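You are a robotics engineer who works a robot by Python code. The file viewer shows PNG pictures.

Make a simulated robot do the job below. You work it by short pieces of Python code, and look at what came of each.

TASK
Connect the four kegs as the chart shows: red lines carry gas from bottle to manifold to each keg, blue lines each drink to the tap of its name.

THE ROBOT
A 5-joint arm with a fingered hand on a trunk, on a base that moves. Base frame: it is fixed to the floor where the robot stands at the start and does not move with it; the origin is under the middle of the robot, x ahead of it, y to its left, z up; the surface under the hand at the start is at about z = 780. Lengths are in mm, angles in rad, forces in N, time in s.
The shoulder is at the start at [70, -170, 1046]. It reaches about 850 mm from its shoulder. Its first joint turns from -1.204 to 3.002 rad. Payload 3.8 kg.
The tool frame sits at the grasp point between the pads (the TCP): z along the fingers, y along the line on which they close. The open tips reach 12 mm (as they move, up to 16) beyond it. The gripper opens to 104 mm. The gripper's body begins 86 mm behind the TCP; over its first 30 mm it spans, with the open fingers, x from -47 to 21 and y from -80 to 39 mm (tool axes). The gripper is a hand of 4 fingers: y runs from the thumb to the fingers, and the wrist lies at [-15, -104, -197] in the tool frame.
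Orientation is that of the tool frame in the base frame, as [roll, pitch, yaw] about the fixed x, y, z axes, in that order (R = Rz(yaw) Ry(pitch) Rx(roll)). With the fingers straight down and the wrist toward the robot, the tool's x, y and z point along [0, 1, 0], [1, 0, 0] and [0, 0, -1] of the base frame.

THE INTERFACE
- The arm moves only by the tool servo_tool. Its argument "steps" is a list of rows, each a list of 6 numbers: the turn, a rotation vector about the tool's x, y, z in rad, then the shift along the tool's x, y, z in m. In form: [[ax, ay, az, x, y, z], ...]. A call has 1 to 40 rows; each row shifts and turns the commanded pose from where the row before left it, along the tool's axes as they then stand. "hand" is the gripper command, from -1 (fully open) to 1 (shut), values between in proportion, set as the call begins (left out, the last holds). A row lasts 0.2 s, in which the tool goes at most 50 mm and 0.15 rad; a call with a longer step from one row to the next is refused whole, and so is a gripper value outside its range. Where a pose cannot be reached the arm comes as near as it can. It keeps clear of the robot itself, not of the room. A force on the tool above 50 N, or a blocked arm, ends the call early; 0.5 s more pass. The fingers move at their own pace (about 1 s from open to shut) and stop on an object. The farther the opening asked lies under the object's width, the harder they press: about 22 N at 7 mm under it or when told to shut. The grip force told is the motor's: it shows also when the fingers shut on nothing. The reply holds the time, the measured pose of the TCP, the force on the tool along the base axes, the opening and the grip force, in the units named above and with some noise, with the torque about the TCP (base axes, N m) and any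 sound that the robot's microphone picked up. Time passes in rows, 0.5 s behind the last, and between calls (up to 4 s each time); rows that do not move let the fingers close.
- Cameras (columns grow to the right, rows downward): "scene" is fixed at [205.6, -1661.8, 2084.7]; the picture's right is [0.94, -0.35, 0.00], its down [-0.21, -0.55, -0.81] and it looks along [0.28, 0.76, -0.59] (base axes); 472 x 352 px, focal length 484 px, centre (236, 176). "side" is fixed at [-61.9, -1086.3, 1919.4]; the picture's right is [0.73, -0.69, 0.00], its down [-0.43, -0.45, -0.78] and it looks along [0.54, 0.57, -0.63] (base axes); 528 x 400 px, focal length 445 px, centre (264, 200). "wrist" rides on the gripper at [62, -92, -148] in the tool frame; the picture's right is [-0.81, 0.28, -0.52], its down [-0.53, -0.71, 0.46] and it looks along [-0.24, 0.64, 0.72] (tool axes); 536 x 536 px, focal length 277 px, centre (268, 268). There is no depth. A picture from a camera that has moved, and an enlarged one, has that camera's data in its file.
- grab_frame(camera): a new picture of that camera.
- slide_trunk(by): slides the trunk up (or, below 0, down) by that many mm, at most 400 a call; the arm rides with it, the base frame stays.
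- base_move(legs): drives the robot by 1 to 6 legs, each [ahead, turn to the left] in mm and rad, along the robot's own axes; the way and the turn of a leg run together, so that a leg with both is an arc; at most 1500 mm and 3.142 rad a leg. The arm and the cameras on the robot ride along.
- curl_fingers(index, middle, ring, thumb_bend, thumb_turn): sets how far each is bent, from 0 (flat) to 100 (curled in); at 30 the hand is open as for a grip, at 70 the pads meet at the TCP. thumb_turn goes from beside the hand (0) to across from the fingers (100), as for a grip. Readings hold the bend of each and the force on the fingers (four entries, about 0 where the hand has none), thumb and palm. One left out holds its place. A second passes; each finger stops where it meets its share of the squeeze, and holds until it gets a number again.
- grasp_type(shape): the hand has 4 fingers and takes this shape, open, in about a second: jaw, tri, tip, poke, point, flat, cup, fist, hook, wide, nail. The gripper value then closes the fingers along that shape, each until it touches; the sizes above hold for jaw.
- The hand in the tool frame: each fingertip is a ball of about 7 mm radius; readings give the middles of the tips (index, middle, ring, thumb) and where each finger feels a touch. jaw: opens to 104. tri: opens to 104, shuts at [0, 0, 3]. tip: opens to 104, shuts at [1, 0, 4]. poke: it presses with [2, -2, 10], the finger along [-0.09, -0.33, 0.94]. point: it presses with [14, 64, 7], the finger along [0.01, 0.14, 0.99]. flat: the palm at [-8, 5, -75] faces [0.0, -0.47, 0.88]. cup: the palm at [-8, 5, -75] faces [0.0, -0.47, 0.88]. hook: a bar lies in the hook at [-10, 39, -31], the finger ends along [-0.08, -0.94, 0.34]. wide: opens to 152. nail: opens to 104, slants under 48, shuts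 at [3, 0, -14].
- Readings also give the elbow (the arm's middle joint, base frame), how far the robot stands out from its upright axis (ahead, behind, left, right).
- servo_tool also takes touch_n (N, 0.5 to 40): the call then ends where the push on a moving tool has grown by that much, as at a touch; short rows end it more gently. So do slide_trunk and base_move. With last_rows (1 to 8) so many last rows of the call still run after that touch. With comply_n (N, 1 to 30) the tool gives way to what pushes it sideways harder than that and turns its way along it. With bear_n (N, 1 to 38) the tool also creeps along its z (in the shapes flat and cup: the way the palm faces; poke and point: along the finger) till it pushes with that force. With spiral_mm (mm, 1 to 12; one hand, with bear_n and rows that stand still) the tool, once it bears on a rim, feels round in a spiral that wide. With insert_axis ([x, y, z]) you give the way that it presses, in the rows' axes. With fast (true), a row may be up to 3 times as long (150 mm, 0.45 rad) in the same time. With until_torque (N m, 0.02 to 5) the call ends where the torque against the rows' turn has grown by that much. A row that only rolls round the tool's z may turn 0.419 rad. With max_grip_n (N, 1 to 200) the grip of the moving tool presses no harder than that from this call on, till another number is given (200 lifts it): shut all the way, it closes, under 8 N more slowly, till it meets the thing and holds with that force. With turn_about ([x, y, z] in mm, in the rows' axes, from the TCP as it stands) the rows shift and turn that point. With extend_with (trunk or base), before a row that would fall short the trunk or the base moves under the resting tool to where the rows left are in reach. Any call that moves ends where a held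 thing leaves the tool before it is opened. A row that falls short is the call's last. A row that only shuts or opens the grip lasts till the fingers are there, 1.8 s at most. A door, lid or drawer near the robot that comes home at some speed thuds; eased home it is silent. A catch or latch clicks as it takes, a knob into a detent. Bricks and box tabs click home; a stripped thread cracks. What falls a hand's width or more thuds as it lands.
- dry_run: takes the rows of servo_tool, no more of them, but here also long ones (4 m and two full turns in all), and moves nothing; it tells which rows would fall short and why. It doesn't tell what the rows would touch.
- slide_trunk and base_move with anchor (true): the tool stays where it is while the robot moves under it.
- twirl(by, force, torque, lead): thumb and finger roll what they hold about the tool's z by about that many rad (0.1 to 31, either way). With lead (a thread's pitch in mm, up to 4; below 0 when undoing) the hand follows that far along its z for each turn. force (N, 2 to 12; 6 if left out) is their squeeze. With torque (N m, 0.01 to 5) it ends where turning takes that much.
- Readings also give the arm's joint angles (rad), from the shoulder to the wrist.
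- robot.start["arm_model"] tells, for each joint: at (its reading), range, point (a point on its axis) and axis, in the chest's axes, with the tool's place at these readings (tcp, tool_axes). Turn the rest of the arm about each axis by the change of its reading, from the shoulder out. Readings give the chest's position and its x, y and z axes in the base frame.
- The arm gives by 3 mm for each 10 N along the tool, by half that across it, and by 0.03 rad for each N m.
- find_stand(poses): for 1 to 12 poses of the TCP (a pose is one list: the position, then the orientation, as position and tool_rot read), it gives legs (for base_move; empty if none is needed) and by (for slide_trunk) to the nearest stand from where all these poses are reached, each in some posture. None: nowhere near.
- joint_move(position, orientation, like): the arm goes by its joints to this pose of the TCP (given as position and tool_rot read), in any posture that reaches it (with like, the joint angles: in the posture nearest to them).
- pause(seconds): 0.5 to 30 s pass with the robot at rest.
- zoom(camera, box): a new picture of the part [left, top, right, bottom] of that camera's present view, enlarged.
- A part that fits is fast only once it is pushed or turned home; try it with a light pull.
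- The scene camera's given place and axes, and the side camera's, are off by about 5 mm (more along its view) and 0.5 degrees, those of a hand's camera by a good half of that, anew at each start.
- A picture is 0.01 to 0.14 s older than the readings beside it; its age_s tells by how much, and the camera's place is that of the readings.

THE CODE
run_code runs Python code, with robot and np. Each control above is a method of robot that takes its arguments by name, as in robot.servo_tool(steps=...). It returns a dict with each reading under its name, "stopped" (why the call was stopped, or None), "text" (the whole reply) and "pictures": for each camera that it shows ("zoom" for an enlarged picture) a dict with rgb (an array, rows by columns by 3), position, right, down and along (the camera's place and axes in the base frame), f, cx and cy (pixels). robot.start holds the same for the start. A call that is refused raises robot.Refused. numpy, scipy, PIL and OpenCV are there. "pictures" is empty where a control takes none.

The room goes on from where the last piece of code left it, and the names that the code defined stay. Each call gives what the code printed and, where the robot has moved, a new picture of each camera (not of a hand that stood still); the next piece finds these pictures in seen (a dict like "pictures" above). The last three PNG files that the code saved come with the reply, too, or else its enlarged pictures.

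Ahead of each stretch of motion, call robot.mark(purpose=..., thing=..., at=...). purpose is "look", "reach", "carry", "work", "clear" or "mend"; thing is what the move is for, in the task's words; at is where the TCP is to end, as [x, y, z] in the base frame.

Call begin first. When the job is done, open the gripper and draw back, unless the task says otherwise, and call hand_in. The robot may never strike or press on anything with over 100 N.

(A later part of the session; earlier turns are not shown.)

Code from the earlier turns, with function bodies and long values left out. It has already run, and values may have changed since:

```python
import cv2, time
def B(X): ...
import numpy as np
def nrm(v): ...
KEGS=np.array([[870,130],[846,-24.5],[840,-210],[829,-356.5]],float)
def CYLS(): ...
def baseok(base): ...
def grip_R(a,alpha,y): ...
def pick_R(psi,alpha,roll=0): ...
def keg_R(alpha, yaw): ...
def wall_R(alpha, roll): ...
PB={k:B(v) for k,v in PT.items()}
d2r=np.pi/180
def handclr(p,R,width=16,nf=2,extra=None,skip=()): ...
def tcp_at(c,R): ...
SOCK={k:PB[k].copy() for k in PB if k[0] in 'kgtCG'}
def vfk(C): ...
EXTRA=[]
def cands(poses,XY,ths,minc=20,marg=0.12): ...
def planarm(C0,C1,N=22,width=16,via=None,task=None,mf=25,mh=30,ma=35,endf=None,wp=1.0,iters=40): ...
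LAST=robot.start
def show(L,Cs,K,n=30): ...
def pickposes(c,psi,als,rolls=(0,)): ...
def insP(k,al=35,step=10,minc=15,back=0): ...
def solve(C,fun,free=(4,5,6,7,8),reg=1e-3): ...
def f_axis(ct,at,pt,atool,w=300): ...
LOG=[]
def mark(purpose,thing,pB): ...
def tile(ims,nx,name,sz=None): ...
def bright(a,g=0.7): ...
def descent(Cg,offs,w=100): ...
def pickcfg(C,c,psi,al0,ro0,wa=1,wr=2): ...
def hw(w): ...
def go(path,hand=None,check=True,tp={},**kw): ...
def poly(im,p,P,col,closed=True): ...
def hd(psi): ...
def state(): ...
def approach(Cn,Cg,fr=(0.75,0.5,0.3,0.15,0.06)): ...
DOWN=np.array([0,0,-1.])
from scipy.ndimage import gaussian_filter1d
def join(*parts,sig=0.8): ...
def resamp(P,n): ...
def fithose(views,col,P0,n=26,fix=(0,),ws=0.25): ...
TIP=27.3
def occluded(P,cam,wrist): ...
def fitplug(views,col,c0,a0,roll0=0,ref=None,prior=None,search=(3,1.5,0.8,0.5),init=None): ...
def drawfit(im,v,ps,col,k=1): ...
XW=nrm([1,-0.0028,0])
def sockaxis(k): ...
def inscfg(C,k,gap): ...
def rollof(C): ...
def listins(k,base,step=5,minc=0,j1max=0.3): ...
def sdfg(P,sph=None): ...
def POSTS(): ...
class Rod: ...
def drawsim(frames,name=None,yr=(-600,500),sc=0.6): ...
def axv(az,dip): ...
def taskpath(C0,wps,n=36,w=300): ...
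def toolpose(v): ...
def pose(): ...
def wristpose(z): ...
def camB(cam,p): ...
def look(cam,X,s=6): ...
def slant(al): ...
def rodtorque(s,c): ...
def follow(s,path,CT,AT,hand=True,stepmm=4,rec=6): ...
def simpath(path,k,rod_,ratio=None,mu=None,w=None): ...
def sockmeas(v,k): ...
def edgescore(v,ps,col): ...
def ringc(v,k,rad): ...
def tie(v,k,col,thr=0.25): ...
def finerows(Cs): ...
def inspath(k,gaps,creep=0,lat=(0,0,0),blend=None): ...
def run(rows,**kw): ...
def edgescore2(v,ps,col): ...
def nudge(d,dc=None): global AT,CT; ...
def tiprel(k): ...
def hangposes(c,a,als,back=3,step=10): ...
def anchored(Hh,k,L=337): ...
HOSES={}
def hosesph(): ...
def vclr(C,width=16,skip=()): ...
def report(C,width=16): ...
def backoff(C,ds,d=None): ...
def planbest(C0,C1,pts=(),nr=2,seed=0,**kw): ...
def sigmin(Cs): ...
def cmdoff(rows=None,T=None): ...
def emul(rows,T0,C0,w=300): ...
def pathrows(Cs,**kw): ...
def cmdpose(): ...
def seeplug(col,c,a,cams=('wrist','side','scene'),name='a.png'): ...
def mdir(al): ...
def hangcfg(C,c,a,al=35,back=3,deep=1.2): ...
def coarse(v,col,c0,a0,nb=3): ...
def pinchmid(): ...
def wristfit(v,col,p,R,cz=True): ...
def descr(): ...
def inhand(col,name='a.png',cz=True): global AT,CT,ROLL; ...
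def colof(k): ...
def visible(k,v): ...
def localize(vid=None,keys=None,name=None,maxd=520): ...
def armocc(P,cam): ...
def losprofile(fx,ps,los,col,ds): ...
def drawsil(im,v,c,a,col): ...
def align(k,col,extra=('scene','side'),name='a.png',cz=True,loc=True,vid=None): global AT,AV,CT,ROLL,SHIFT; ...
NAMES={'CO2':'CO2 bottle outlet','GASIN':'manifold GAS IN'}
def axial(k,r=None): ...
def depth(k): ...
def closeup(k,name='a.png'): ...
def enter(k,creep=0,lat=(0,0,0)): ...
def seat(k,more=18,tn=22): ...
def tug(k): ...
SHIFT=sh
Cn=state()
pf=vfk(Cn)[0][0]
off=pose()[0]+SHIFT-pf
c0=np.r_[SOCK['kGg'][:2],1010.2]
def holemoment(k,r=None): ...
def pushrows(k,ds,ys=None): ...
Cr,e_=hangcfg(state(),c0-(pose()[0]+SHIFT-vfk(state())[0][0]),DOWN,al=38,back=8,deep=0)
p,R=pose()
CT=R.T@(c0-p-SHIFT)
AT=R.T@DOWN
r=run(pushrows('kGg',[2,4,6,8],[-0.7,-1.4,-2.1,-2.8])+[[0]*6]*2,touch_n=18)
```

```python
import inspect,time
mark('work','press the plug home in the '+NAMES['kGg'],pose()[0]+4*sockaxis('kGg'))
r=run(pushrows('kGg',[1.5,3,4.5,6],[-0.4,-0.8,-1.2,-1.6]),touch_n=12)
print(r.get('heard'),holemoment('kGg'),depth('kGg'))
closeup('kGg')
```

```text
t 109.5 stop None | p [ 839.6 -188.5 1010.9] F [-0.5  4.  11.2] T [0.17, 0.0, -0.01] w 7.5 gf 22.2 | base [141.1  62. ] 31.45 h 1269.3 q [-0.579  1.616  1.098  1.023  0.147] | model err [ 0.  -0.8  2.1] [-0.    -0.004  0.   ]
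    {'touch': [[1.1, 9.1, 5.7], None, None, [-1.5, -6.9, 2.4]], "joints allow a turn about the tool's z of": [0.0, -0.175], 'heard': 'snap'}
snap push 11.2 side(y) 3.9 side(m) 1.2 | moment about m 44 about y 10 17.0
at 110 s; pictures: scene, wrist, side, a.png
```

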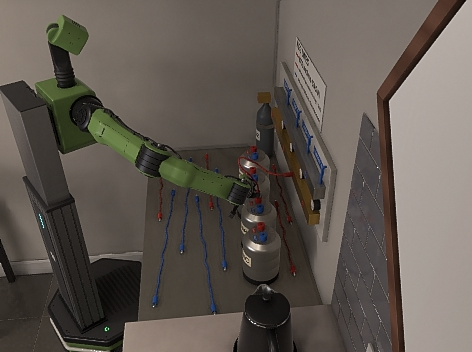

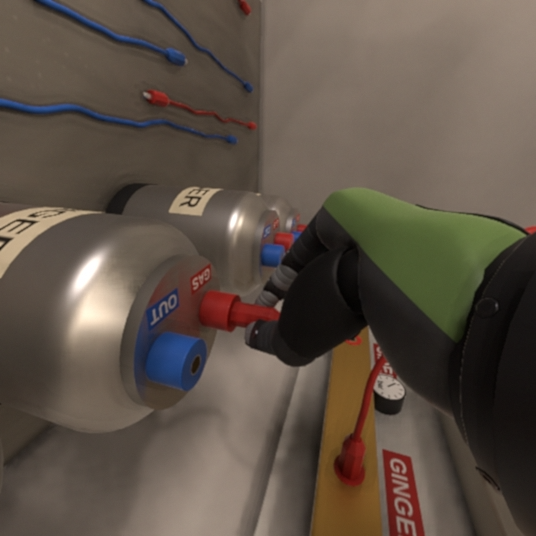

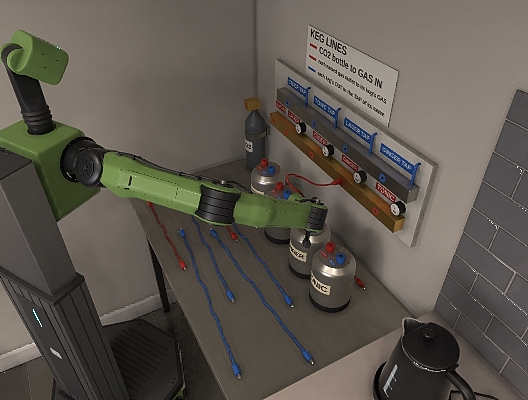

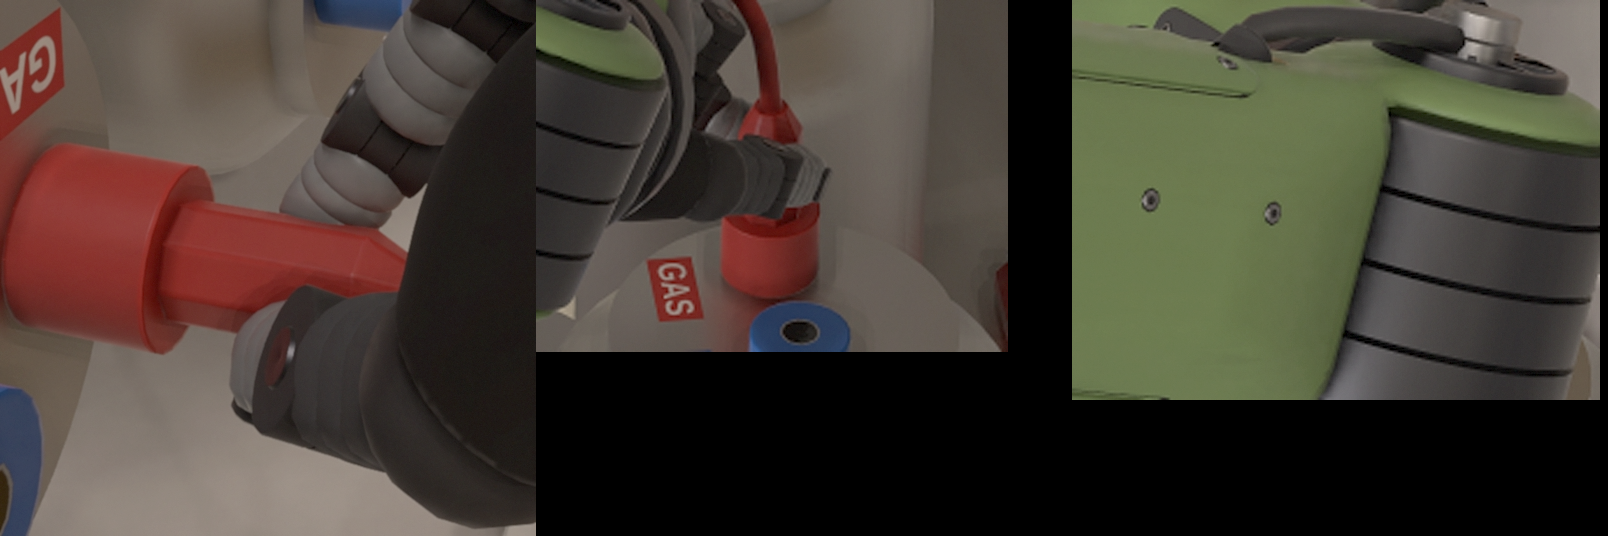

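```python
k='kGg'; f=max(-axial(k),0)
mark('work','light pull on the plug in the '+NAMES[k],pose()[0]-4*sockaxis(k))
ds=-np.arange(1.5,f/1.5+7,1.5); ys=np.minimum(-ds*0.35,2.5)
r=run(pushrows(k,ds,ys),touch_n=f+5); print('pull %.1f depth %.1f'%(axial(k),depth(k)),r['stopped'])
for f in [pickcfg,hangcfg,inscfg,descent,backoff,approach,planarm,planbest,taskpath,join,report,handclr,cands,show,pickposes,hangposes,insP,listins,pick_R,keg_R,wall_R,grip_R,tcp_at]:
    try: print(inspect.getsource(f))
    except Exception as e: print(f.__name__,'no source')
```

```text
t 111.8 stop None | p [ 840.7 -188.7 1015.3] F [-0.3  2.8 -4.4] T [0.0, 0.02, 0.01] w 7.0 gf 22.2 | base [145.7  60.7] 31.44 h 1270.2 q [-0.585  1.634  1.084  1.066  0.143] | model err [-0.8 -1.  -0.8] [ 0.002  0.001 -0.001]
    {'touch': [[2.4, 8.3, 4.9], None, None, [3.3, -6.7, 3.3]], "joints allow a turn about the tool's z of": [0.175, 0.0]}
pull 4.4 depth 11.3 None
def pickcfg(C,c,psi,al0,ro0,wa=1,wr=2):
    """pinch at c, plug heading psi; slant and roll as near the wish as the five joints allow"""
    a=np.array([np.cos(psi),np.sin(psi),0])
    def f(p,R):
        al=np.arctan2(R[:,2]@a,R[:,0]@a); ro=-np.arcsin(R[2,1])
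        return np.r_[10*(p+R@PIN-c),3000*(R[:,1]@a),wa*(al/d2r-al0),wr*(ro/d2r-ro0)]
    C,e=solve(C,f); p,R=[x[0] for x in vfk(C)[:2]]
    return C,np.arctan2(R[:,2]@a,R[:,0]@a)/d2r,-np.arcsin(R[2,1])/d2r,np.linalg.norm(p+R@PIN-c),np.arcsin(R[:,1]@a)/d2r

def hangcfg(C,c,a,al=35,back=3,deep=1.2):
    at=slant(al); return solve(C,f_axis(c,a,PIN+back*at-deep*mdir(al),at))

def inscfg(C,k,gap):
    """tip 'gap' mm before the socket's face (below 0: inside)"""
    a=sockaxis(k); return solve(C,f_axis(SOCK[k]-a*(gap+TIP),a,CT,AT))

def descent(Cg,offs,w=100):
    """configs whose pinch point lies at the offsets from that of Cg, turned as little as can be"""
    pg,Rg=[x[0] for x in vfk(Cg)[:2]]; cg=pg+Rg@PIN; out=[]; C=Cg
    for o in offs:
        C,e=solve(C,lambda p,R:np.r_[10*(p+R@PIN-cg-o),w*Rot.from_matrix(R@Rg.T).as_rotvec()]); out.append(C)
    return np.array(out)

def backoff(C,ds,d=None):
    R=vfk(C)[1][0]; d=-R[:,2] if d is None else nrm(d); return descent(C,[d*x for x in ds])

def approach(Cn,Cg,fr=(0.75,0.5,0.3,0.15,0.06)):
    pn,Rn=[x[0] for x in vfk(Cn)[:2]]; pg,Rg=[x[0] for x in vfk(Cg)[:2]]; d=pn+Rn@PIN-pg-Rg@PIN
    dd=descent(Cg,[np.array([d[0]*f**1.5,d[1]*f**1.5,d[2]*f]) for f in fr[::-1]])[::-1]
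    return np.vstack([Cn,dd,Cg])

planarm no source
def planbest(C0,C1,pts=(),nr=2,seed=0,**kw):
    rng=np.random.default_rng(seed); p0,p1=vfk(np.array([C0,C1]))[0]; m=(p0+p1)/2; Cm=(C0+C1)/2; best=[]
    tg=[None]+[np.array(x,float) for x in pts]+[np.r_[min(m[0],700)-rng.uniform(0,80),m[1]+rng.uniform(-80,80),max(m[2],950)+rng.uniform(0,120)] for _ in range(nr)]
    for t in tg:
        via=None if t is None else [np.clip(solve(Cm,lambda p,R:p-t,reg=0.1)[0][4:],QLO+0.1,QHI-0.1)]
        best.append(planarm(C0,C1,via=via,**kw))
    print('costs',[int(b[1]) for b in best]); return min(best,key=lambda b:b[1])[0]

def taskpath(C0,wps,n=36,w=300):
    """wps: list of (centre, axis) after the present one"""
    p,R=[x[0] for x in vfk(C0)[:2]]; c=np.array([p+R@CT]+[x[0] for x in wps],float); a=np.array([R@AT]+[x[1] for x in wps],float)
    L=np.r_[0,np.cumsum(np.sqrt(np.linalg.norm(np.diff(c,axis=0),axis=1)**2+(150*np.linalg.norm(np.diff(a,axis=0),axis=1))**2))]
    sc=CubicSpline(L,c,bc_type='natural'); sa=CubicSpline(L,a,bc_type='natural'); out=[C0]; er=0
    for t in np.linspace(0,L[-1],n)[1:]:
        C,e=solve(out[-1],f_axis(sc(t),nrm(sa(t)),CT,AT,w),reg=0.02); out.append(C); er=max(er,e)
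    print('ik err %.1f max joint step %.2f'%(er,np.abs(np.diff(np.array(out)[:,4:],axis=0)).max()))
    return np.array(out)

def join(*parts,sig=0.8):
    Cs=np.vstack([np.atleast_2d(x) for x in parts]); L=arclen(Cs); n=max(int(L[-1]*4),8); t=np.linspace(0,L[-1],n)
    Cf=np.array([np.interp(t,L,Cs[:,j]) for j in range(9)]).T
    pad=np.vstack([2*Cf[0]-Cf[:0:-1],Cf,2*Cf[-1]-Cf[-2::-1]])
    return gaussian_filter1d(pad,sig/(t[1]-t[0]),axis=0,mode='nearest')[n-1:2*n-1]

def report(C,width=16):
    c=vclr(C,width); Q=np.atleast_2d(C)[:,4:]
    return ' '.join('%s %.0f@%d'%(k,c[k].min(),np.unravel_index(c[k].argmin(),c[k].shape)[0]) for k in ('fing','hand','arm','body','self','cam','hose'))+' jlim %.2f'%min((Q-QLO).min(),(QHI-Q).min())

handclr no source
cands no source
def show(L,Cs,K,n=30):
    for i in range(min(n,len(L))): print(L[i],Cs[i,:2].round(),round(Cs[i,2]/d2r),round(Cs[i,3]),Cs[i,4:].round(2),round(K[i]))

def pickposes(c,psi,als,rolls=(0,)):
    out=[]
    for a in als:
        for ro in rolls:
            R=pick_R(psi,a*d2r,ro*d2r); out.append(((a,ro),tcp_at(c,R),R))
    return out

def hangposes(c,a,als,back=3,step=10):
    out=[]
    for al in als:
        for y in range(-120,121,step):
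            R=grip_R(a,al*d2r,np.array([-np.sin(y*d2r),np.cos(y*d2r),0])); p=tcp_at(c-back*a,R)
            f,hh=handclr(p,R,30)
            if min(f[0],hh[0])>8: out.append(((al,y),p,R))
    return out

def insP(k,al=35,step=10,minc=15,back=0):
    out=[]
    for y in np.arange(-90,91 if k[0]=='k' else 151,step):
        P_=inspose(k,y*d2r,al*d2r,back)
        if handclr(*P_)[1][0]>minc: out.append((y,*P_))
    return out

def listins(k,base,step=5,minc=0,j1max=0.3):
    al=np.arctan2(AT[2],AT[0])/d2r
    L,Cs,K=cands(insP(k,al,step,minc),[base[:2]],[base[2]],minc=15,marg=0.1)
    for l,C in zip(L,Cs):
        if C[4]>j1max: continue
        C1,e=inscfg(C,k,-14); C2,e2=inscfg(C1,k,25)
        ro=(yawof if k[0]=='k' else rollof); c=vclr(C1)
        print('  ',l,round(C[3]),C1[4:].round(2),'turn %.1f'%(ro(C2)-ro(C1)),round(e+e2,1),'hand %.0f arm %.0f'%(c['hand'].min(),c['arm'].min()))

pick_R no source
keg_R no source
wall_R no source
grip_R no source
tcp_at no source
at 112 s; pictures: scene, wrist, side
```

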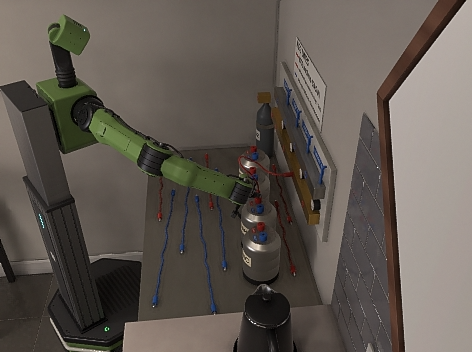

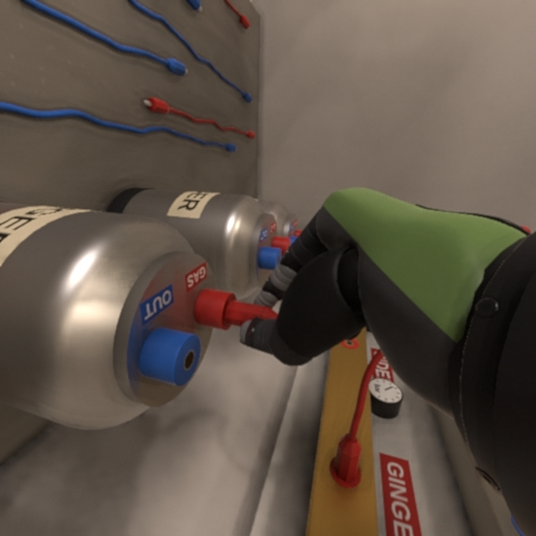

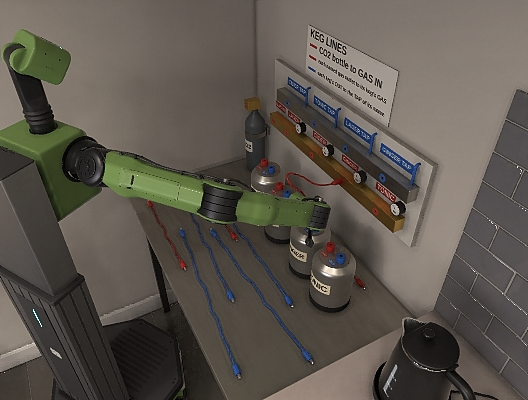

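```python
import types
G=globals()
L_=[]
for n,f in list(G.items()):
    if isinstance(f,types.FunctionType) and f.__globals__ is G:
        try: inspect.getsource(f); continue
        except: pass
        L_.append(n+str(inspect.signature(f))[:90]+((' #'+f.__doc__[:70]) if f.__doc__ else ''))
print('\n'.join(L_))
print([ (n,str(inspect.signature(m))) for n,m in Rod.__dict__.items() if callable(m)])
print([n for n,v in G.items() if isinstance(v,(dict,list)) and n.isupper()])
```

```text
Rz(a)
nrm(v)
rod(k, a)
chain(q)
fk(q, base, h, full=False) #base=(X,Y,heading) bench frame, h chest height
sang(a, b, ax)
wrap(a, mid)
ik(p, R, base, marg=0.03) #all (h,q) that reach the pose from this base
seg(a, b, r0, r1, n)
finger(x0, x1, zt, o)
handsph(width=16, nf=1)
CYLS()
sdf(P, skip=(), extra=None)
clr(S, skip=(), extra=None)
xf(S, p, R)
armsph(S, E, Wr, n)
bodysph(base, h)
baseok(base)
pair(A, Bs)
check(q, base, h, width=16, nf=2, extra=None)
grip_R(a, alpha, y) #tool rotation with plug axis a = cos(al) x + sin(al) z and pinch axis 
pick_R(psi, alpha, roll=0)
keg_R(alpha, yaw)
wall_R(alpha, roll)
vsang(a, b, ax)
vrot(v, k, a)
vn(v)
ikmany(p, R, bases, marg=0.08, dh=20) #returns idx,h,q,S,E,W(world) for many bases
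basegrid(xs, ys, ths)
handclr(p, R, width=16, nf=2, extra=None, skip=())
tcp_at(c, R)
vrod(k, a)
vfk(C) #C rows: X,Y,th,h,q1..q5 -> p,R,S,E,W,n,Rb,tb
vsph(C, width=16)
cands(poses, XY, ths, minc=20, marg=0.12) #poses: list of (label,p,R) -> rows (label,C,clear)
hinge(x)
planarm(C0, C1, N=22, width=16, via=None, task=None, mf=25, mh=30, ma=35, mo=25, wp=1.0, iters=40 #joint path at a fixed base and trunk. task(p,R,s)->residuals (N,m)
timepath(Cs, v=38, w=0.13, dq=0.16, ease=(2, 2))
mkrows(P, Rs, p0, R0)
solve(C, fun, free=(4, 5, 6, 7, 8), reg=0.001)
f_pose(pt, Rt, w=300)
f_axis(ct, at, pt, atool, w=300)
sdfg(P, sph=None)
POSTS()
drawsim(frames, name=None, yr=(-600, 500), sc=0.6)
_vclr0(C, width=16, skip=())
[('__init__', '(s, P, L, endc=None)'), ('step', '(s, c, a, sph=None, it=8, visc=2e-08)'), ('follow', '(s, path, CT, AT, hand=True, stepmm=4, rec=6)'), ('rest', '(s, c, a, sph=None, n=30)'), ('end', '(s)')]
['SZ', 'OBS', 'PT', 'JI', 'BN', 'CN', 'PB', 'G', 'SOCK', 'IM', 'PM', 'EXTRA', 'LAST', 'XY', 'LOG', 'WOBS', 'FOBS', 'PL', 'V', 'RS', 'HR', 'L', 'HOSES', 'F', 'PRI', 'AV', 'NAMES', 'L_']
at 112 s; pictures: none, as the robot has not moved
```

```python
print(EXTRA, KEGS, CYLS())
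```

```text
[] [[ 872.64027931  127.36970872]
 [ 847.99175569  -27.32051335]
 [ 841.66242235 -212.92236905]
 [ 829.91823519 -359.74105242]] [[ 872.64027931  127.36970872   67.          780.          950.        ]
 [ 872.64027931  127.36970872   50.          780.          972.        ]
 [ 847.99175569  -27.32051335   67.          780.          950.        ]
 [ 847.99175569  -27.32051335   50.          780.          972.        ]
 [ 841.66242235 -212.92236905   67.          780.          950.        ]
 [ 841.66242235 -212.92236905   50.          780.          972.        ]
 [ 829.91823519 -359.74105242   67.          780.          950.        ]
 [ 829.91823519 -359.74105242   50.          780.          972.        ]
 [ 958.          410.           43.          780.         1020.        ]
 [ 958.          410.           22.          780.         1070.        ]
 [ 780.         -745.           92.          880.         1120.        ]
 [ 781.         -675.           25.         1030.         1085.        ]
 [ 447.          449.           28.            0.          750.        ]
 [ 447.         -545.           28.            0.          750.        ]]
at 112 s; pictures: none, as the robot has not moved
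```

```python
v1=look('side',[800,-30,950],2.0); v2=look('scene',[800,-30,950],2.2)
tile([bright(cv2.resize(v1['rgb'],None,fx=1.8,fy=1.8,interpolation=cv2.INTER_CUBIC)),bright(cv2.resize(v2['rgb'],None,fx=2,fy=2,interpolation=cv2.INTER_CUBIC))],2,'a.png')
print(state())
```

```text
[ 143.59636399   59.87889875    0.54884535 1270.12991359   -0.585         1.634         1.084         1.066         0.143     ]
at 112 s; pictures: a.png
```

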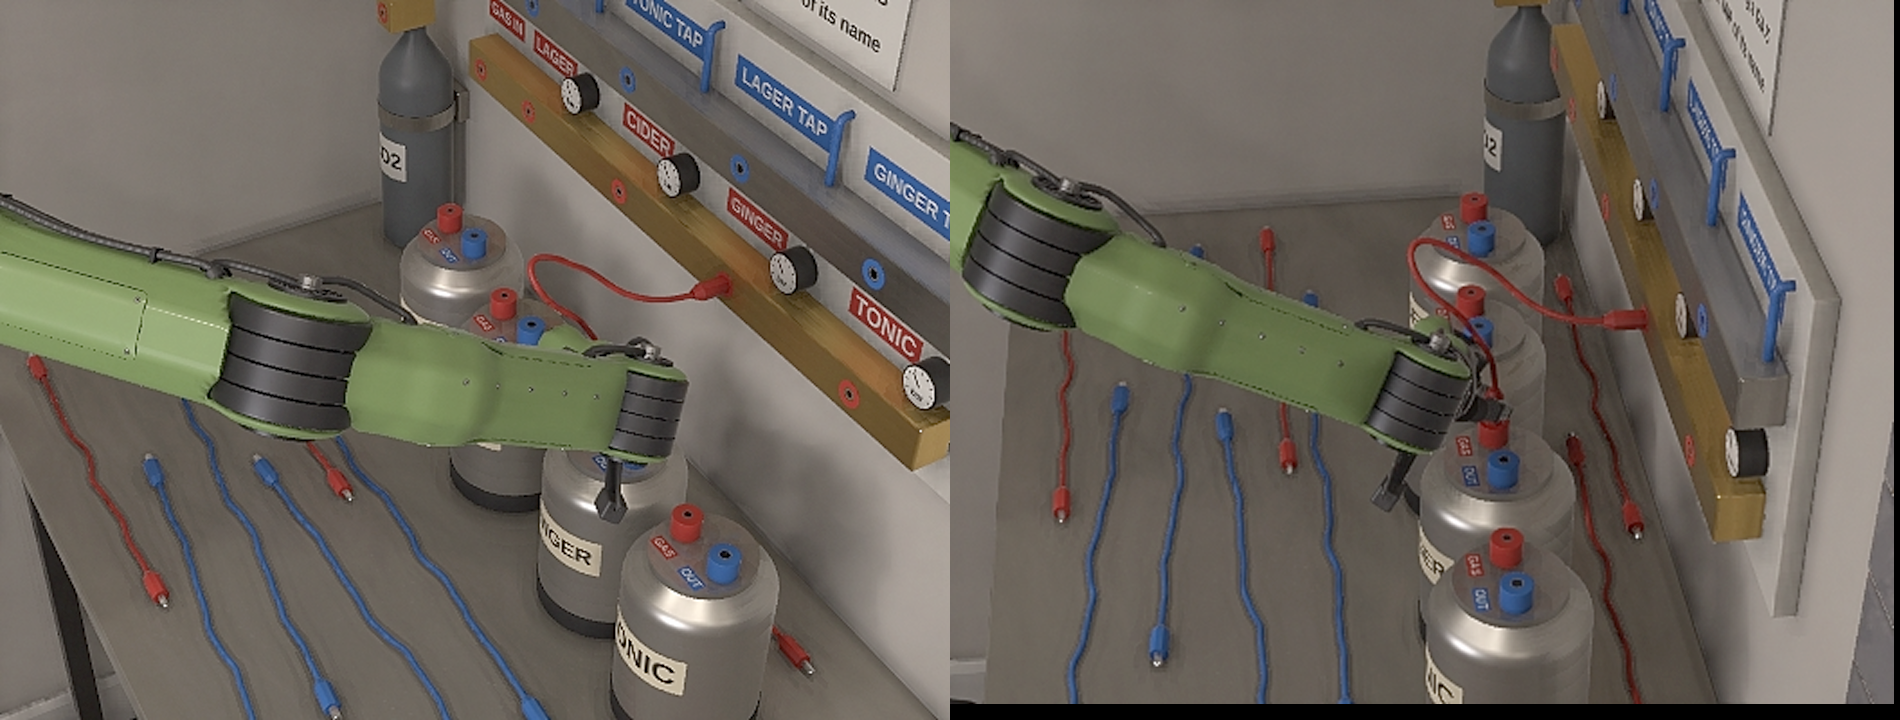

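```python
vs=[look('side',[850,-150,1080],5),look('scene',[850,-150,1080],5)]
P0=np.array([SOCK['gG']-40*XW,[880,-180,1075],[830,-140,1080],[800,-100,1095],[780,-120,1110],[800,-165,1095],[838,-185,1060],SOCK['kGg']+[0,0,40]])
H3=fithose(vs,'r',P0,n=24,fix=(0,23))
ims=[]
for v in vs:
    im=bright(v['rgb']); poly(im,v,H3,(0,255,0),False); ims.append(im)
tile(ims,2,'a.png'); print(H3.round(), np.linalg.norm(np.diff(H3,axis=0),axis=1).sum())
HOSES['R3']=H3
c,a=seeplug('r',PB['R4R'],hd(-90*d2r) if abs(np.linalg.norm(hd(1.0))-1)<1e-6 and abs(hd(1.0)[0]-np.cos(1.0))<1e-6 else hd(-90),cams=('side','scene'),name='b.png')
```

```text
[[ 923. -186. 1084.]
 [ 907. -180. 1083.]
 [ 892. -173. 1084.]
 [ 878. -164. 1087.]
 [ 866. -154. 1093.]
 [ 854. -142. 1097.]
 [ 839. -139. 1087.]
 [ 832. -137. 1071.]
 [ 836. -128. 1059.]
 [ 828. -133. 1070.]
 [ 816. -137. 1080.]
 [ 799. -134. 1085.]
 [ 785. -127. 1095.]
 [ 780. -135. 1108.]
 [ 780. -149. 1119.]
 [ 782. -165. 1126.]
 [ 785. -180. 1125.]
 [ 795. -189. 1117.]
 [ 807. -189. 1106.]
 [ 817. -186. 1093.]
 [ 825. -183. 1079.]
 [ 833. -179. 1065.]
 [ 840. -182. 1049.]
 [ 842. -187. 1032.]] 386.9486141847009
plug at [ 946.8 -367.6  789.5] axis [-0.002 -0.999 -0.042] heading -90.1 dip 2.4 mask fit [ 947.1 -367.9  788.8]
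at 112 s; pictures: a.png, b.png
```

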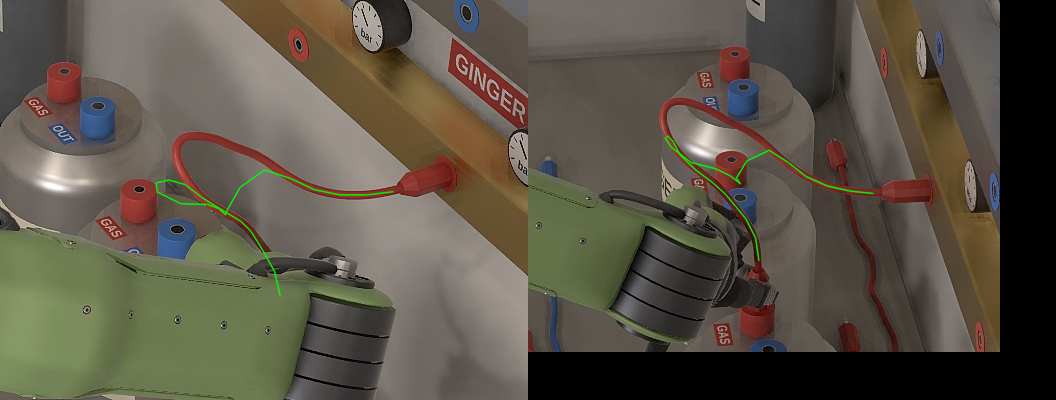

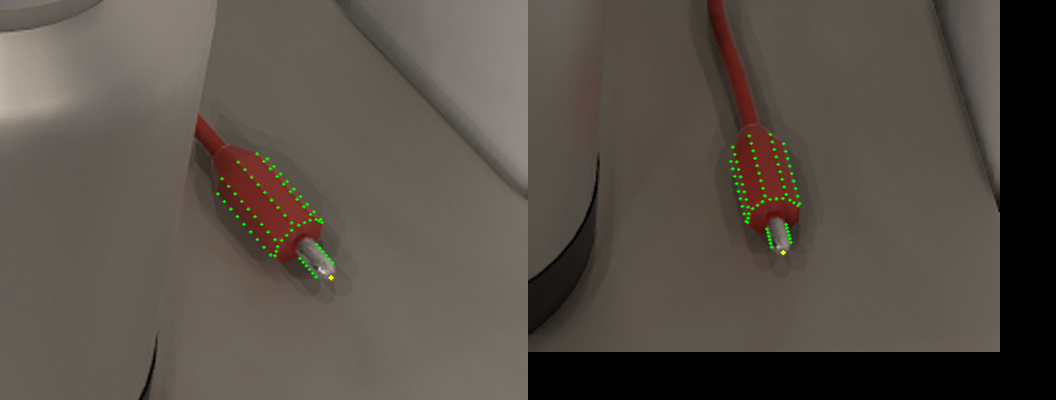

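```python
def hose2(vs,A,Bp,n=24,ends=(None,None),ws=0.3):
    """3D curve from two image polylines (same start and end)"""
    from scipy.spatial import cKDTree
    A=resamp(np.c_[A,np.zeros(len(A))],200)[:,:2]; Bq=resamp(np.c_[Bp,np.zeros(len(Bp))],200)[:,:2]
    def rays(v,U):
        d=v['along'][None]+((U[:,0]-v['cx'])/v['f'])[:,None]*v['right']+((U[:,1]-v['cy'])/v['f'])[:,None]*v['down']; return d/np.linalg.norm(d,axis=1)[:,None]
    d1,d2=rays(vs[0],A),rays(vs[1],Bq); b=vs[1]['position']-vs[0]['position']; N=np.cross(d1[:,None],d2[None]); D=np.abs(N@b)/np.linalg.norm(N,axis=2)
    Cst=np.full(D.shape,1e9); Cst[0,0]=D[0,0]; bk={}
    for i in range(200):
        for j in range(200):
            if i==j==0: continue
            o=[(Cst[i-a,j-c]+pen,(i-a,j-c)) for a,c,pen in((1,1,0),(1,0,1.0),(0,1,1.0)) if i-a>=0 and j-c>=0]; m=min(o); Cst[i,j]=m[0]+D[i,j]; bk[i,j]=m[1]
    ij=(199,199); P=[]
    while True:
        i,j=ij; t=np.linalg.lstsq(np.c_[d1[i],-d2[j]],b,rcond=None)[0]; P.append(vs[0]['position']+t[0]*d1[i])
        if ij==(0,0): break
        ij=bk[ij]
    P=gaussian_filter1d(np.array(P[::-1]),8,axis=0,mode='nearest')
    if ends[0] is not None: P=np.vstack([ends[0],P])
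    if ends[1] is not None: P=np.vstack([P,ends[1]])
    return resamp(P,n)
A=[(398,190),(330,193),(275,173),(230,145),(195,133),(177,145),(185,180),(215,208),(255,235),(272,258),(278,290)]
Bq=[(354,193),(302,188),(247,152),(207,122),(162,101),(135,112),(152,155),(187,185),(217,220),(227,242),(231,265)]
H3=hose2(vs,A,Bq); print(H3.round(),np.linalg.norm(np.diff(H3,axis=0),axis=1).sum())
ims=[]
for v in vs:
    im=bright(v['rgb']); poly(im,v,H3,(0,255,0),False); ims.append(im)
tile(ims,2,'a.png'); HOSES['R3']=np.vstack([SOCK['gG'],H3,SOCK['kGg']])
PB['R4R']=c
t0=time.time()
XY_=[(x,y) for x in range(100,301,50) for y in range(-250,101,50)]
L,Cs,K=cands(pickposes(c,-90*d2r,range(-70,-24,10),(-20,-10,0,10,20)),XY_,np.arange(-45,91,15)*d2r,minc=10)
print(len(L),time.time()-t0); show(L,Cs,K,40)
```

```text
[[ 927. -179. 1079.]
 [ 918. -169. 1075.]
 [ 905. -163. 1075.]
 [ 892. -159. 1079.]
 [ 881. -154. 1084.]
 [ 870. -147. 1089.]
 [ 859. -143. 1096.]
 [ 848. -143. 1105.]
 [ 838. -143. 1115.]
 [ 828. -145. 1124.]
 [ 818. -147. 1133.]
 [ 807. -150. 1141.]
 [ 795. -152. 1146.]
 [ 783. -159. 1146.]
 [ 781. -167. 1136.]
 [ 785. -175. 1126.]
 [ 793. -180. 1116.]
 [ 803. -182. 1106.]
 [ 812. -185. 1096.]
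 [ 820. -188. 1085.]
 [ 827. -188. 1073.]
 [ 833. -187. 1061.]
 [ 838. -185. 1048.]
 [ 843. -182. 1035.]] 316.5499454225531
0 0.1521739959716797
at 112 s; pictures: a.png
```

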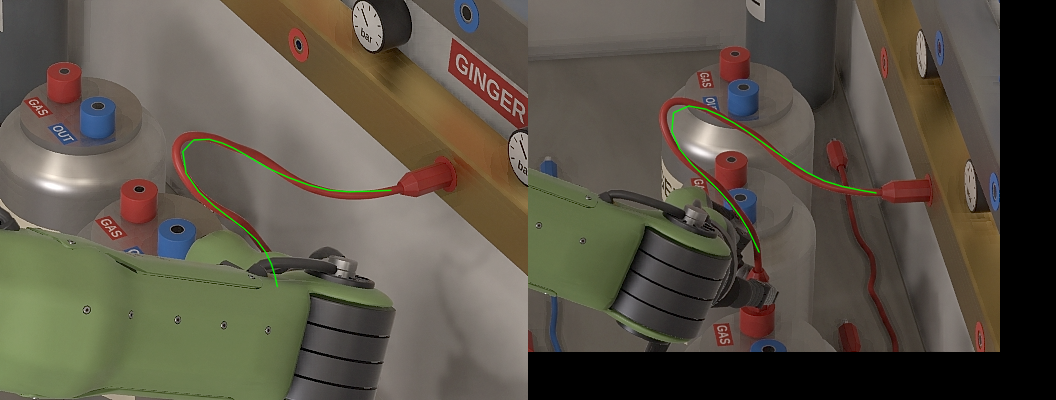

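```python
for ps_,nm in((-90,'thumb side A'),(90,'thumb side B')):
    print(nm, pick_R(ps_*d2r,0,0).round(2))
    for al in range(-70,71,10):
        s=''
        for ro in (-30,-20,-10,0,10,20,30):
            R=pick_R(ps_*d2r,al*d2r,ro*d2r); f,hh=handclr(tcp_at(c,R),R,30); s+='  %4.0f/%4.0f'%(f[0],hh[0])
        print(al,s)
```

```text
thumb side A [[ 0. -1.  0.]
 [-1. -0. -0.]
 [ 0.  0. -1.]]
-70     11/ -71    14/ -65    12/ -57    10/ -46     9/ -45     8/ -41     4/ -35
-60      4/ -83     9/ -74    12/ -61     9/ -46     8/ -40     4/ -31    -1/ -20
-50     -4/ -94     4/ -81    11/ -65     8/ -46     5/ -35     1/ -21    -6/  -5
-40    -10/-104    -1/ -88    10/ -68     5/ -46     2/ -30    -5/ -12   -14/ -15
-30    -15/-111    -4/ -93     8/ -71     3/ -46    -2/ -25   -13/ -14   -25/ -26
-20    -19/-116    -7/ -96     7/ -72     0/ -46    -5/ -22   -18/ -19   -31/ -32
-10    -21/-118    -8/ -98     6/ -73    -2/ -46    -8/ -19   -17/ -19   -30/ -33
0    -22/-118    -9/ -97     4/ -73    -3/ -46   -10/ -16   -16/ -18   -28/ -31
10    -22/-118    -9/ -97     4/ -73    -4/ -46   -11/ -17   -16/ -18   -29/ -31
20    -20/-118    -8/ -99     3/ -74    -5/ -46   -11/ -19   -16/ -15   -26/ -27
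30    -17/-118    -5/ -98     3/ -74    -4/ -46   -10/ -21   -15/  -8   -19/ -18
40    -12/-114    -2/ -96     4/ -72    -3/ -46    -9/ -25   -13/  -2   -15/  -7
50     -6/-108     2/ -92     4/ -70    -2/ -46    -6/ -28   -10/  -9   -11/   5
60      1/-100     7/ -86     5/ -68    -0/ -46    -4/ -33    -6/ -18    -7/  -2
70      8/ -90    10/ -79     5/ -64     1/ -46    -1/ -37    -3/ -27    -2/ -17
thumb side B [[ 0.  1.  0.]
 [ 1. -0.  0.]
 [ 0.  0. -1.]]
-70      1/ -75     3/ -92     6/ -91    10/ -80    14/ -67    17/ -57     9/ -62
-60      1/ -87     4/ -89     9/ -85    13/ -75    15/ -66    13/ -60     3/ -51
-50      2/ -65     5/ -70     8/ -72    12/ -75    15/ -67    10/ -55    -2/ -39
-40     -8/ -49    -2/ -69     5/ -78    11/ -80    14/ -65     7/ -47    -5/ -26
-30    -21/ -57   -13/ -55    -2/ -64     9/ -66    13/ -54     6/ -35    -8/ -11
-20    -33/ -80   -23/ -79   -10/ -67     4/ -47    13/ -36     5/ -18    -8/ -10
-10    -43/ -98   -30/ -86   -16/ -76     0/ -53    12/ -27     6/  -2    -8/ -10
0    -45/ -83   -32/ -83   -17/ -69    -1/ -48    12/ -26     7/  -0    -5/  -8
10    -40/ -59   -28/ -58   -14/ -56     2/ -43    12/ -21     7/   5    -6/  -8
20    -29/ -36   -19/ -50    -7/ -49     7/ -29    12/ -14     7/   6    -5/  -6
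30    -15/ -22    -7/ -38     2/ -35    11/ -31    12/ -10     8/   8    -2/  -3
40     -3/  -6     2/ -16     8/ -24    14/ -15    13/   2     9/  11     2/   1
50      5/   7     8/   8    12/   4    15/   5    14/  15    10/  15     7/   6
60     11/ -13    13/   2    14/  14    16/  11    15/   7    12/   3    11/  -2
70     15/ -36    15/ -21    15/  -9    16/  -5    16/  -9    14/ -13    15/ -17
at 112 s; pictures: none, as the robot has not moved
```

```python
XY_=[(x,y) for x in range(100,351,50) for y in range(-350,101,50)]
L,Cs,K=cands(pickposes(c,90*d2r,range(45,66,5),(0,5,10,15,20)),XY_,np.arange(-45,106,15)*d2r,minc=8)
print(len(L))
import collections
D=collections.defaultdict(list)
for l,C,k_ in zip(L,Cs,K): D[(int(C[0]),int(C[1]))].append((round(C[2]/d2r),l,round(C[3]),C[4:].round(2),round(k_)))
for k_ in sorted(D): print(k_,len(D[k_]),sorted(set(x[0] for x in D[k_])),max(D[k_],key=lambda x:x[-1]))
print([(x,[y for y in range(-400,301,50) if baseok((x,y,0.5))]) for x in range(100,401,50)])
```

```text
1051
(100, -350) 9 [60, 75] (60, (45, 5), 1046, array([-0.68,  1.59,  0.74,  0.64,  2.85]), 39)
(100, -300) 7 [60, 75] (60, (45, 5), 1035, array([-0.67,  1.55,  0.57,  0.81,  2.81]), 39)
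(100, -250) 3 [60] (60, (45, 0), 1027, array([-0.6 ,  1.49,  0.41,  0.92,  2.68]), 35)
(150, -350) 29 [45, 60, 75, 90] (60, (45, 10), 1129, array([-0.72,  1.47,  0.9 ,  0.53,  2.79]), 43)
(150, -300) 19 [45, 60, 75] (60, (45, 15), 1108, array([-0.77,  1.49,  0.7 ,  0.77,  2.86]), 47)
(150, -250) 25 [45, 60, 75] (60, (45, 10), 1113, array([-0.71,  1.4 ,  0.56,  0.86,  2.72]), 43)
(150, -200) 13 [45, 60] (45, (45, 5), 1016, array([-0.66,  1.67,  0.8 ,  0.78,  2.77]), 39)
(150, -150) 6 [45, 60] (45, (45, 5), 969, array([-0.66,  1.69,  0.56,  1.02,  2.79]), 36)
(200, -350) 39 [45, 60, 75, 90] (75, (45, 20), 1229, array([-0.76,  1.15,  0.55,  0.78,  2.76]), 50)
(200, -300) 27 [45, 60, 75] (60, (45, 20), 1172, array([-0.82,  1.41,  0.85,  0.68,  2.83]), 50)
(200, -250) 30 [45, 60, 75] (60, (45, 20), 1162, array([-0.82,  1.37,  0.68,  0.85,  2.8 ]), 49)
(200, -200) 32 [30, 45, 60, 75] (45, (45, 15), 1088, array([-0.78,  1.62,  0.9 ,  0.76,  2.81]), 47)
(200, -150) 19 [30, 45, 60] (45, (45, 10), 1087, array([-0.72,  1.54,  0.76,  0.86,  2.68]), 42)
(200, -100) 14 [30, 45, 60] (30, (45, 5), 887, array([-0.6 ,  1.93,  0.8 ,  1.  ,  2.87]), 39)
(200, -50) 1 [45] (45, (45, 0), 998, array([-0.6 ,  1.51,  0.3 ,  1.24,  2.56]), 14)
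(250, -350) 28 [60, 75, 90] (75, (45, 20), 1295, array([-0.72,  1.02,  0.65,  0.67,  2.63]), 50)
(250, -300) 36 [30, 45, 60, 75, 90] (60, (45, 20), 1233, array([-0.82,  1.28,  0.99,  0.54,  2.7 ]), 50)
(250, -250) 37 [30, 45, 60, 75] (45, (45, 20), 1149, array([-0.84,  1.59,  1.17,  0.54,  2.82]), 50)
(250, -200) 41 [30, 45, 60, 75] (45, (45, 20), 1150, array([-0.84,  1.54,  1.02,  0.69,  2.77]), 50)
(250, -150) 36 [30, 45, 60] (45, (45, 20), 1137, array([-0.85,  1.51,  0.85,  0.86,  2.74]), 48)
(250, -100) 24 [30, 45] (30, (45, 10), 1034, array([-0.7 ,  1.75,  1.03,  0.79,  2.72]), 43)
(250, -50) 17 [30, 45] (30, (45, 5), 1020, array([-0.66,  1.68,  0.88,  0.91,  2.62]), 37)
(250, 0) 3 [30] (30, (45, 0), 973, array([-0.59,  1.67,  0.67,  1.1 ,  2.57]), 26)
(300, -350) 24 [60, 75, 90] (75, (45, 20), 1348, array([-0.68,  0.89,  0.69,  0.6 ,  2.49]), 50)
(300, -300) 34 [45, 60, 75, 90] (60, (45, 20), 1281, array([-0.81,  1.15,  1.08,  0.44,  2.58]), 50)
(300, -250) 43 [30, 45, 60, 75] (45, (45, 20), 1201, array([-0.85,  1.47,  1.3 ,  0.41,  2.7 ]), 50)
(300, -200) 46 [30, 45, 60, 75] (30, (45, 20), 1096, array([-0.8 ,  1.82,  1.4 ,  0.49,  2.86]), 50)
(300, -150) 41 [30, 45, 60, 75] (30, (45, 20), 1103, array([-0.82,  1.76,  1.25,  0.63,  2.8 ]), 50)
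(300, -100) 30 [30, 45, 60] (30, (45, 20), 1096, array([-0.84,  1.72,  1.09,  0.79,  2.76]), 50)
(300, -50) 28 [30, 45] (30, (45, 10), 1102, array([-0.75,  1.58,  0.98,  0.83,  2.55]), 42)
(300, 0) 14 [30] (30, (45, 0), 1094, array([-0.63,  1.47,  0.81,  0.95,  2.36]), 31)
(300, 50) 2 [30] (30, (50, 0), 981, array([-0.56,  1.56,  0.47,  1.33,  2.52]), 16)
(350, -350) 19 [60, 75] (75, (45, 20), 1395, array([-0.62,  0.76,  0.68,  0.58,  2.36]), 50)
(350, -300) 21 [45, 60, 75] (60, (45, 20), 1321, array([-0.8 ,  1.02,  1.15,  0.37,  2.45]), 50)
(350, -250) 31 [30, 45, 60, 75] (60, (45, 20), 1325, array([-0.8 ,  0.99,  0.98,  0.54,  2.42]), 50)
(350, -200) 49 [15, 30, 45, 60, 75] (45, (45, 20), 1250, array([-0.88,  1.29,  1.24,  0.47,  2.52]), 50)
(350, -150) 49 [15, 30, 45, 60, 75] (30, (45, 20), 1161, array([-0.86,  1.63,  1.37,  0.51,  2.66]), 50)
(350, -100) 47 [15, 30, 45, 60] (15, (45, 20), 1015, array([-0.73,  2.02,  1.4 ,  0.7 ,  2.88]), 50)
(350, -50) 41 [15, 30, 45] (15, (45, 20), 1011, array([-0.75,  1.97,  1.23,  0.85,  2.83]), 49)
(350, 0) 27 [15, 30, 45] (15, (45, 5), 1021, array([-0.65,  1.78,  1.18,  0.81,  2.55]), 39)
(350, 50) 10 [15, 30] (15, (45, 0), 989, array([-0.59,  1.74,  1.01,  0.97,  2.49]), 32)
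[(100, [-400, -350, -300, -250, -200, -150, -100, -50, 0, 50, 100, 150, 200, 250, 300]), (150, [-400, -350, -300, -250, -200, -150, -100, -50, 0, 50, 100, 150, 200, 250, 300]), (200, [-400, -350, -300, -250, -200, -150, -100, -50, 0, 50, 100, 150, 200, 250, 300]), (250, [-400, -350, -300, -250, -200, -150, -100, -50, 0, 50, 100, 150, 200, 250, 300]), (300, [-400, -350, -300, -250, -200, -150, -100, -50, 0, 50, 100, 150, 200, 250, 300]), (350, [-400, -350, -300, -250, -200, -150, -100, -50, 0, 50, 100, 150, 200, 250, 300]), (400, [-400, -350, -300, -250, -200, -150, -100, -50, 0, 50, 100, 150, 200, 250, 300])]
at 112 s; pictures: none, as the robot has not moved
```

```python
def opts(poses,base,j1max=0.3,j1min=-2,minc=15,marg=0.12):
    L,Cs,K=cands(poses,[base[:2]],[base[2]],minc=minc,marg=marg)
    return [(l,C,k) for l,C,k in zip(L,Cs,K) if j1min<=C[4]<=j1max]
def hr(o): return '%d:%d-%d'%(len(o),min(x[1][3] for x in o),max(x[1][3] for x in o)) if o else '-'
PR4=[P_ for P_ in pickposes(PB['R4R'],90*d2r,range(48,59,2),range(6,21,2)) if min(handclr(P_[1],P_[2],30)[1][0],handclr(P_[1],P_[2],30)[0][0]+3)>10]
print([P_[0] for P_ in PR4])
Pfront=pickposes(np.array([745,-120,789.5]),90*d2r,(38,41,44),(-6,-3,0,3,6))
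PgT=insP('gT',33,5,12); PkT=insP('kTg',35,5,12); Ph=hangposes(np.array([735,-385,809.]),nrm([-0.2,0,-1]),(35,),step=5)
for b in [(200,-100,30),(200,-150,40),(250,-50,30),(250,-100,30),(250,-100,40),(250,-150,40),(300,0,30),(300,-50,30),(300,-50,20),(300,0,20),(300,-100,30),(330,0,20)]:
    base=np.array([b[0],b[1],b[2]*d2r])
    print(b,'R4R',hr(opts(PR4,base)),'front',hr(opts(Pfront,base)),'gT',hr(opts(PgT,base,j1max=0.3)),'gT above',hr(opts(PgT,base,j1max=2,j1min=0.3)),'hang',hr(opts(Ph,base)),'kTg',hr(opts(PkT,base)))
```

```text
[(48, 10), (48, 12), (48, 14), (48, 16), (48, 18), (48, 20), (50, 8), (50, 10), (50, 12), (50, 14), (50, 16), (50, 18), (50, 20), (52, 6), (52, 8), (52, 10), (52, 12), (52, 14), (52, 16), (52, 18), (52, 20), (54, 6), (54, 8), (54, 10), (54, 12), (54, 14), (54, 16), (54, 18), (54, 20), (56, 6), (56, 8), (56, 10), (56, 12), (56, 14), (56, 16), (58, 6), (58, 8), (58, 10)]
(200, -100, 30) R4R - front 15:1072-1089 gT 24:928-1397 gT above 1:1426-1426 hang 15:1186-1443 kTg 24:852-1465
(200, -150, 40) R4R 13:1009-1040 front 15:1130-1196 gT 23:845-1465 gT above - hang 12:1244-1451 kTg 16:1237-1473
(250, -50, 30) R4R 12:936-982 front 15:1171-1219 gT 21:1221-1444 gT above - hang 14:1209-1452 kTg 16:1232-1463
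(250, -100, 30) R4R 16:987-1022 front 15:1102-1136 gT 20:1256-1447 gT above - hang 14:1226-1462 kTg 19:1207-1472
(250, -100, 40) R4R 26:1058-1111 front 15:1223-1353 gT 19:1320-1479 gT above - hang 11:1260-1456 kTg 15:1285-1477
(250, -150, 40) R4R 26:1090-1132 front 15:1145-1285 gT 18:1357-1479 gT above - hang 11:1273-1460 kTg 15:1289-1478
(300, 0, 30) R4R 22:984-1049 front 15:1252-1311 gT 22:1263-1468 gT above - hang 12:1252-1474 kTg 14:1283-1477
(300, -50, 30) R4R 26:1045-1092 front 15:1199-1263 gT 20:1312-1477 gT above - hang 11:1273-1460 kTg 14:1297-1468
(300, -50, 20) R4R 12:951-979 front 6:1095-1109 gT 20:1192-1438 gT above - hang 15:1204-1419 kTg 18:1187-1474
(300, 0, 20) R4R - front 15:1157-1184 gT 27:954-1446 gT above - hang 15:1184-1416 kTg 19:1206-1473
(300, -100, 30) R4R 26:1074-1111 front 11:1130-1189 gT 19:1336-1476 gT above - hang 11:1283-1467 kTg 12:1305-1465
(330, 0, 20) R4R 25:959-1017 front 15:1175-1207 gT 22:1230-1469 gT above - hang 12:1254-1444 kTg 17:1248-1467
at 112 s; pictures: none, as the robot has not moved
```

```python
def lst(poses,base,step=1,**kw):
    for l,C,k in opts(poses,base,**{**dict(j1max=3),**kw})[::step]:
        c_=vclr(C); print('  ',l,round(C[3]),C[4:].round(2),'arm %.0f hand %.0f fing %.0f hose %.0f'%(k,c_['hand'].min(),c_['fing'].min(),c_['hose'].min()))
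print('gG old'); lst(insP('gG',33,10,8),state())
for b in [(300,0,30),(250,-100,35)]:
    print(b); lst(insP('gT',33,10,8),np.array([b[0],b[1],b[2]*d2r]))
print(wall_R(33*d2r,0).round(2))
```

```text
gG old
   10 1234 [ 0.87  0.82  1.27 -1.8   1.8 ] arm 93 hand 47 fing 9 hose 3
   10 1436 [ 0.56  0.73  1.07 -1.38  2.04] arm 93 hand 47 fing 9 hose 3
   50 1013 [ 1.91  0.81  0.42 -1.83  1.69] arm 95 hand 46 fing 9 hose 6
   60 1327 [-1.02  2.06  0.93  0.65 -1.65] arm 92 hand 39 fing 9 hose 6
   70 1030 [-0.83  2.22  0.24  1.5  -1.4 ] arm 89 hand 32 fing 9 hose 5
   70 1257 [-0.87  2.01  0.86  0.86 -1.62] arm 89 hand 32 fing 9 hose 5
(300, 0, 30)
   -20 1378 [-0.18  1.14  1.83 -1.77  2.35] arm 89 hand 31 fing 10 hose 19
   -10 1468 [-0.2   0.99  1.66 -1.53  2.42] arm 89 hand 32 fing 10 hose 49
   70 1455 [-0.94  1.55  1.08  0.65 -2.1 ] arm 91 hand 41 fing 10 hose 155
   80 1423 [-0.84  1.5   0.98  0.86 -2.06] arm 96 hand 45 fing 10 hose 158
   90 1388 [-0.75  1.46  0.88  1.06 -1.99] arm 104 hand 45 fing 10 hose 161
   100 1352 [-0.64  1.42  0.79  1.24 -1.91] arm 83 hand 48 fing 10 hose 158
   110 1318 [-0.52  1.38  0.72  1.39 -1.81] arm 67 hand 52 fing 10 hose 156
   120 1291 [-0.39  1.33  0.65  1.52 -1.71] arm 62 hand 46 fing 10 hose 153
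   130 1273 [-0.25  1.27  0.59  1.62 -1.6 ] arm 63 hand 36 fing 10 hose 151
   140 1265 [-0.12  1.19  0.51  1.7  -1.51] arm 69 hand 29 fing 10 hose 149
   150 1265 [ 0.03  1.11  0.41  1.79 -1.42] arm 59 hand 24 fing 10 hose 144
(250, -100, 35)
   -10 1364 [ 0.1   0.99  1.76 -1.87  2.22] arm 89 hand 32 fing 10 hose 48
   60 1474 [-1.03  1.71  1.3   0.25 -1.95] arm 92 hand 40 fing 10 hose 153
   70 1452 [-0.92  1.61  1.22  0.45 -1.97] arm 91 hand 41 fing 10 hose 155
   80 1427 [-0.82  1.53  1.14  0.64 -1.96] arm 96 hand 45 fing 10 hose 158
   90 1401 [-0.72  1.46  1.06  0.81 -1.92] arm 104 hand 45 fing 10 hose 161
   100 1373 [-0.61  1.4   0.98  0.98 -1.87] arm 83 hand 48 fing 10 hose 158
   110 1348 [-0.5   1.34  0.91  1.12 -1.8 ] arm 67 hand 52 fing 10 hose 156
   120 1327 [-0.38  1.27  0.84  1.25 -1.73] arm 62 hand 46 fing 10 hose 153
   130 1313 [-0.26  1.2   0.77  1.35 -1.66] arm 63 hand 36 fing 10 hose 151
   140 1306 [-0.13  1.11  0.68  1.46 -1.6 ] arm 69 hand 29 fing 10 hose 149
   150 1305 [ 0.01  1.03  0.56  1.57 -1.53] arm 59 hand 24 fing 10 hose 144
[[ 0.84  0.    0.54]
 [ 0.   -1.    0.  ]
 [ 0.54  0.   -0.84]]
at 112 s; pictures: none, as the robot has not moved
```

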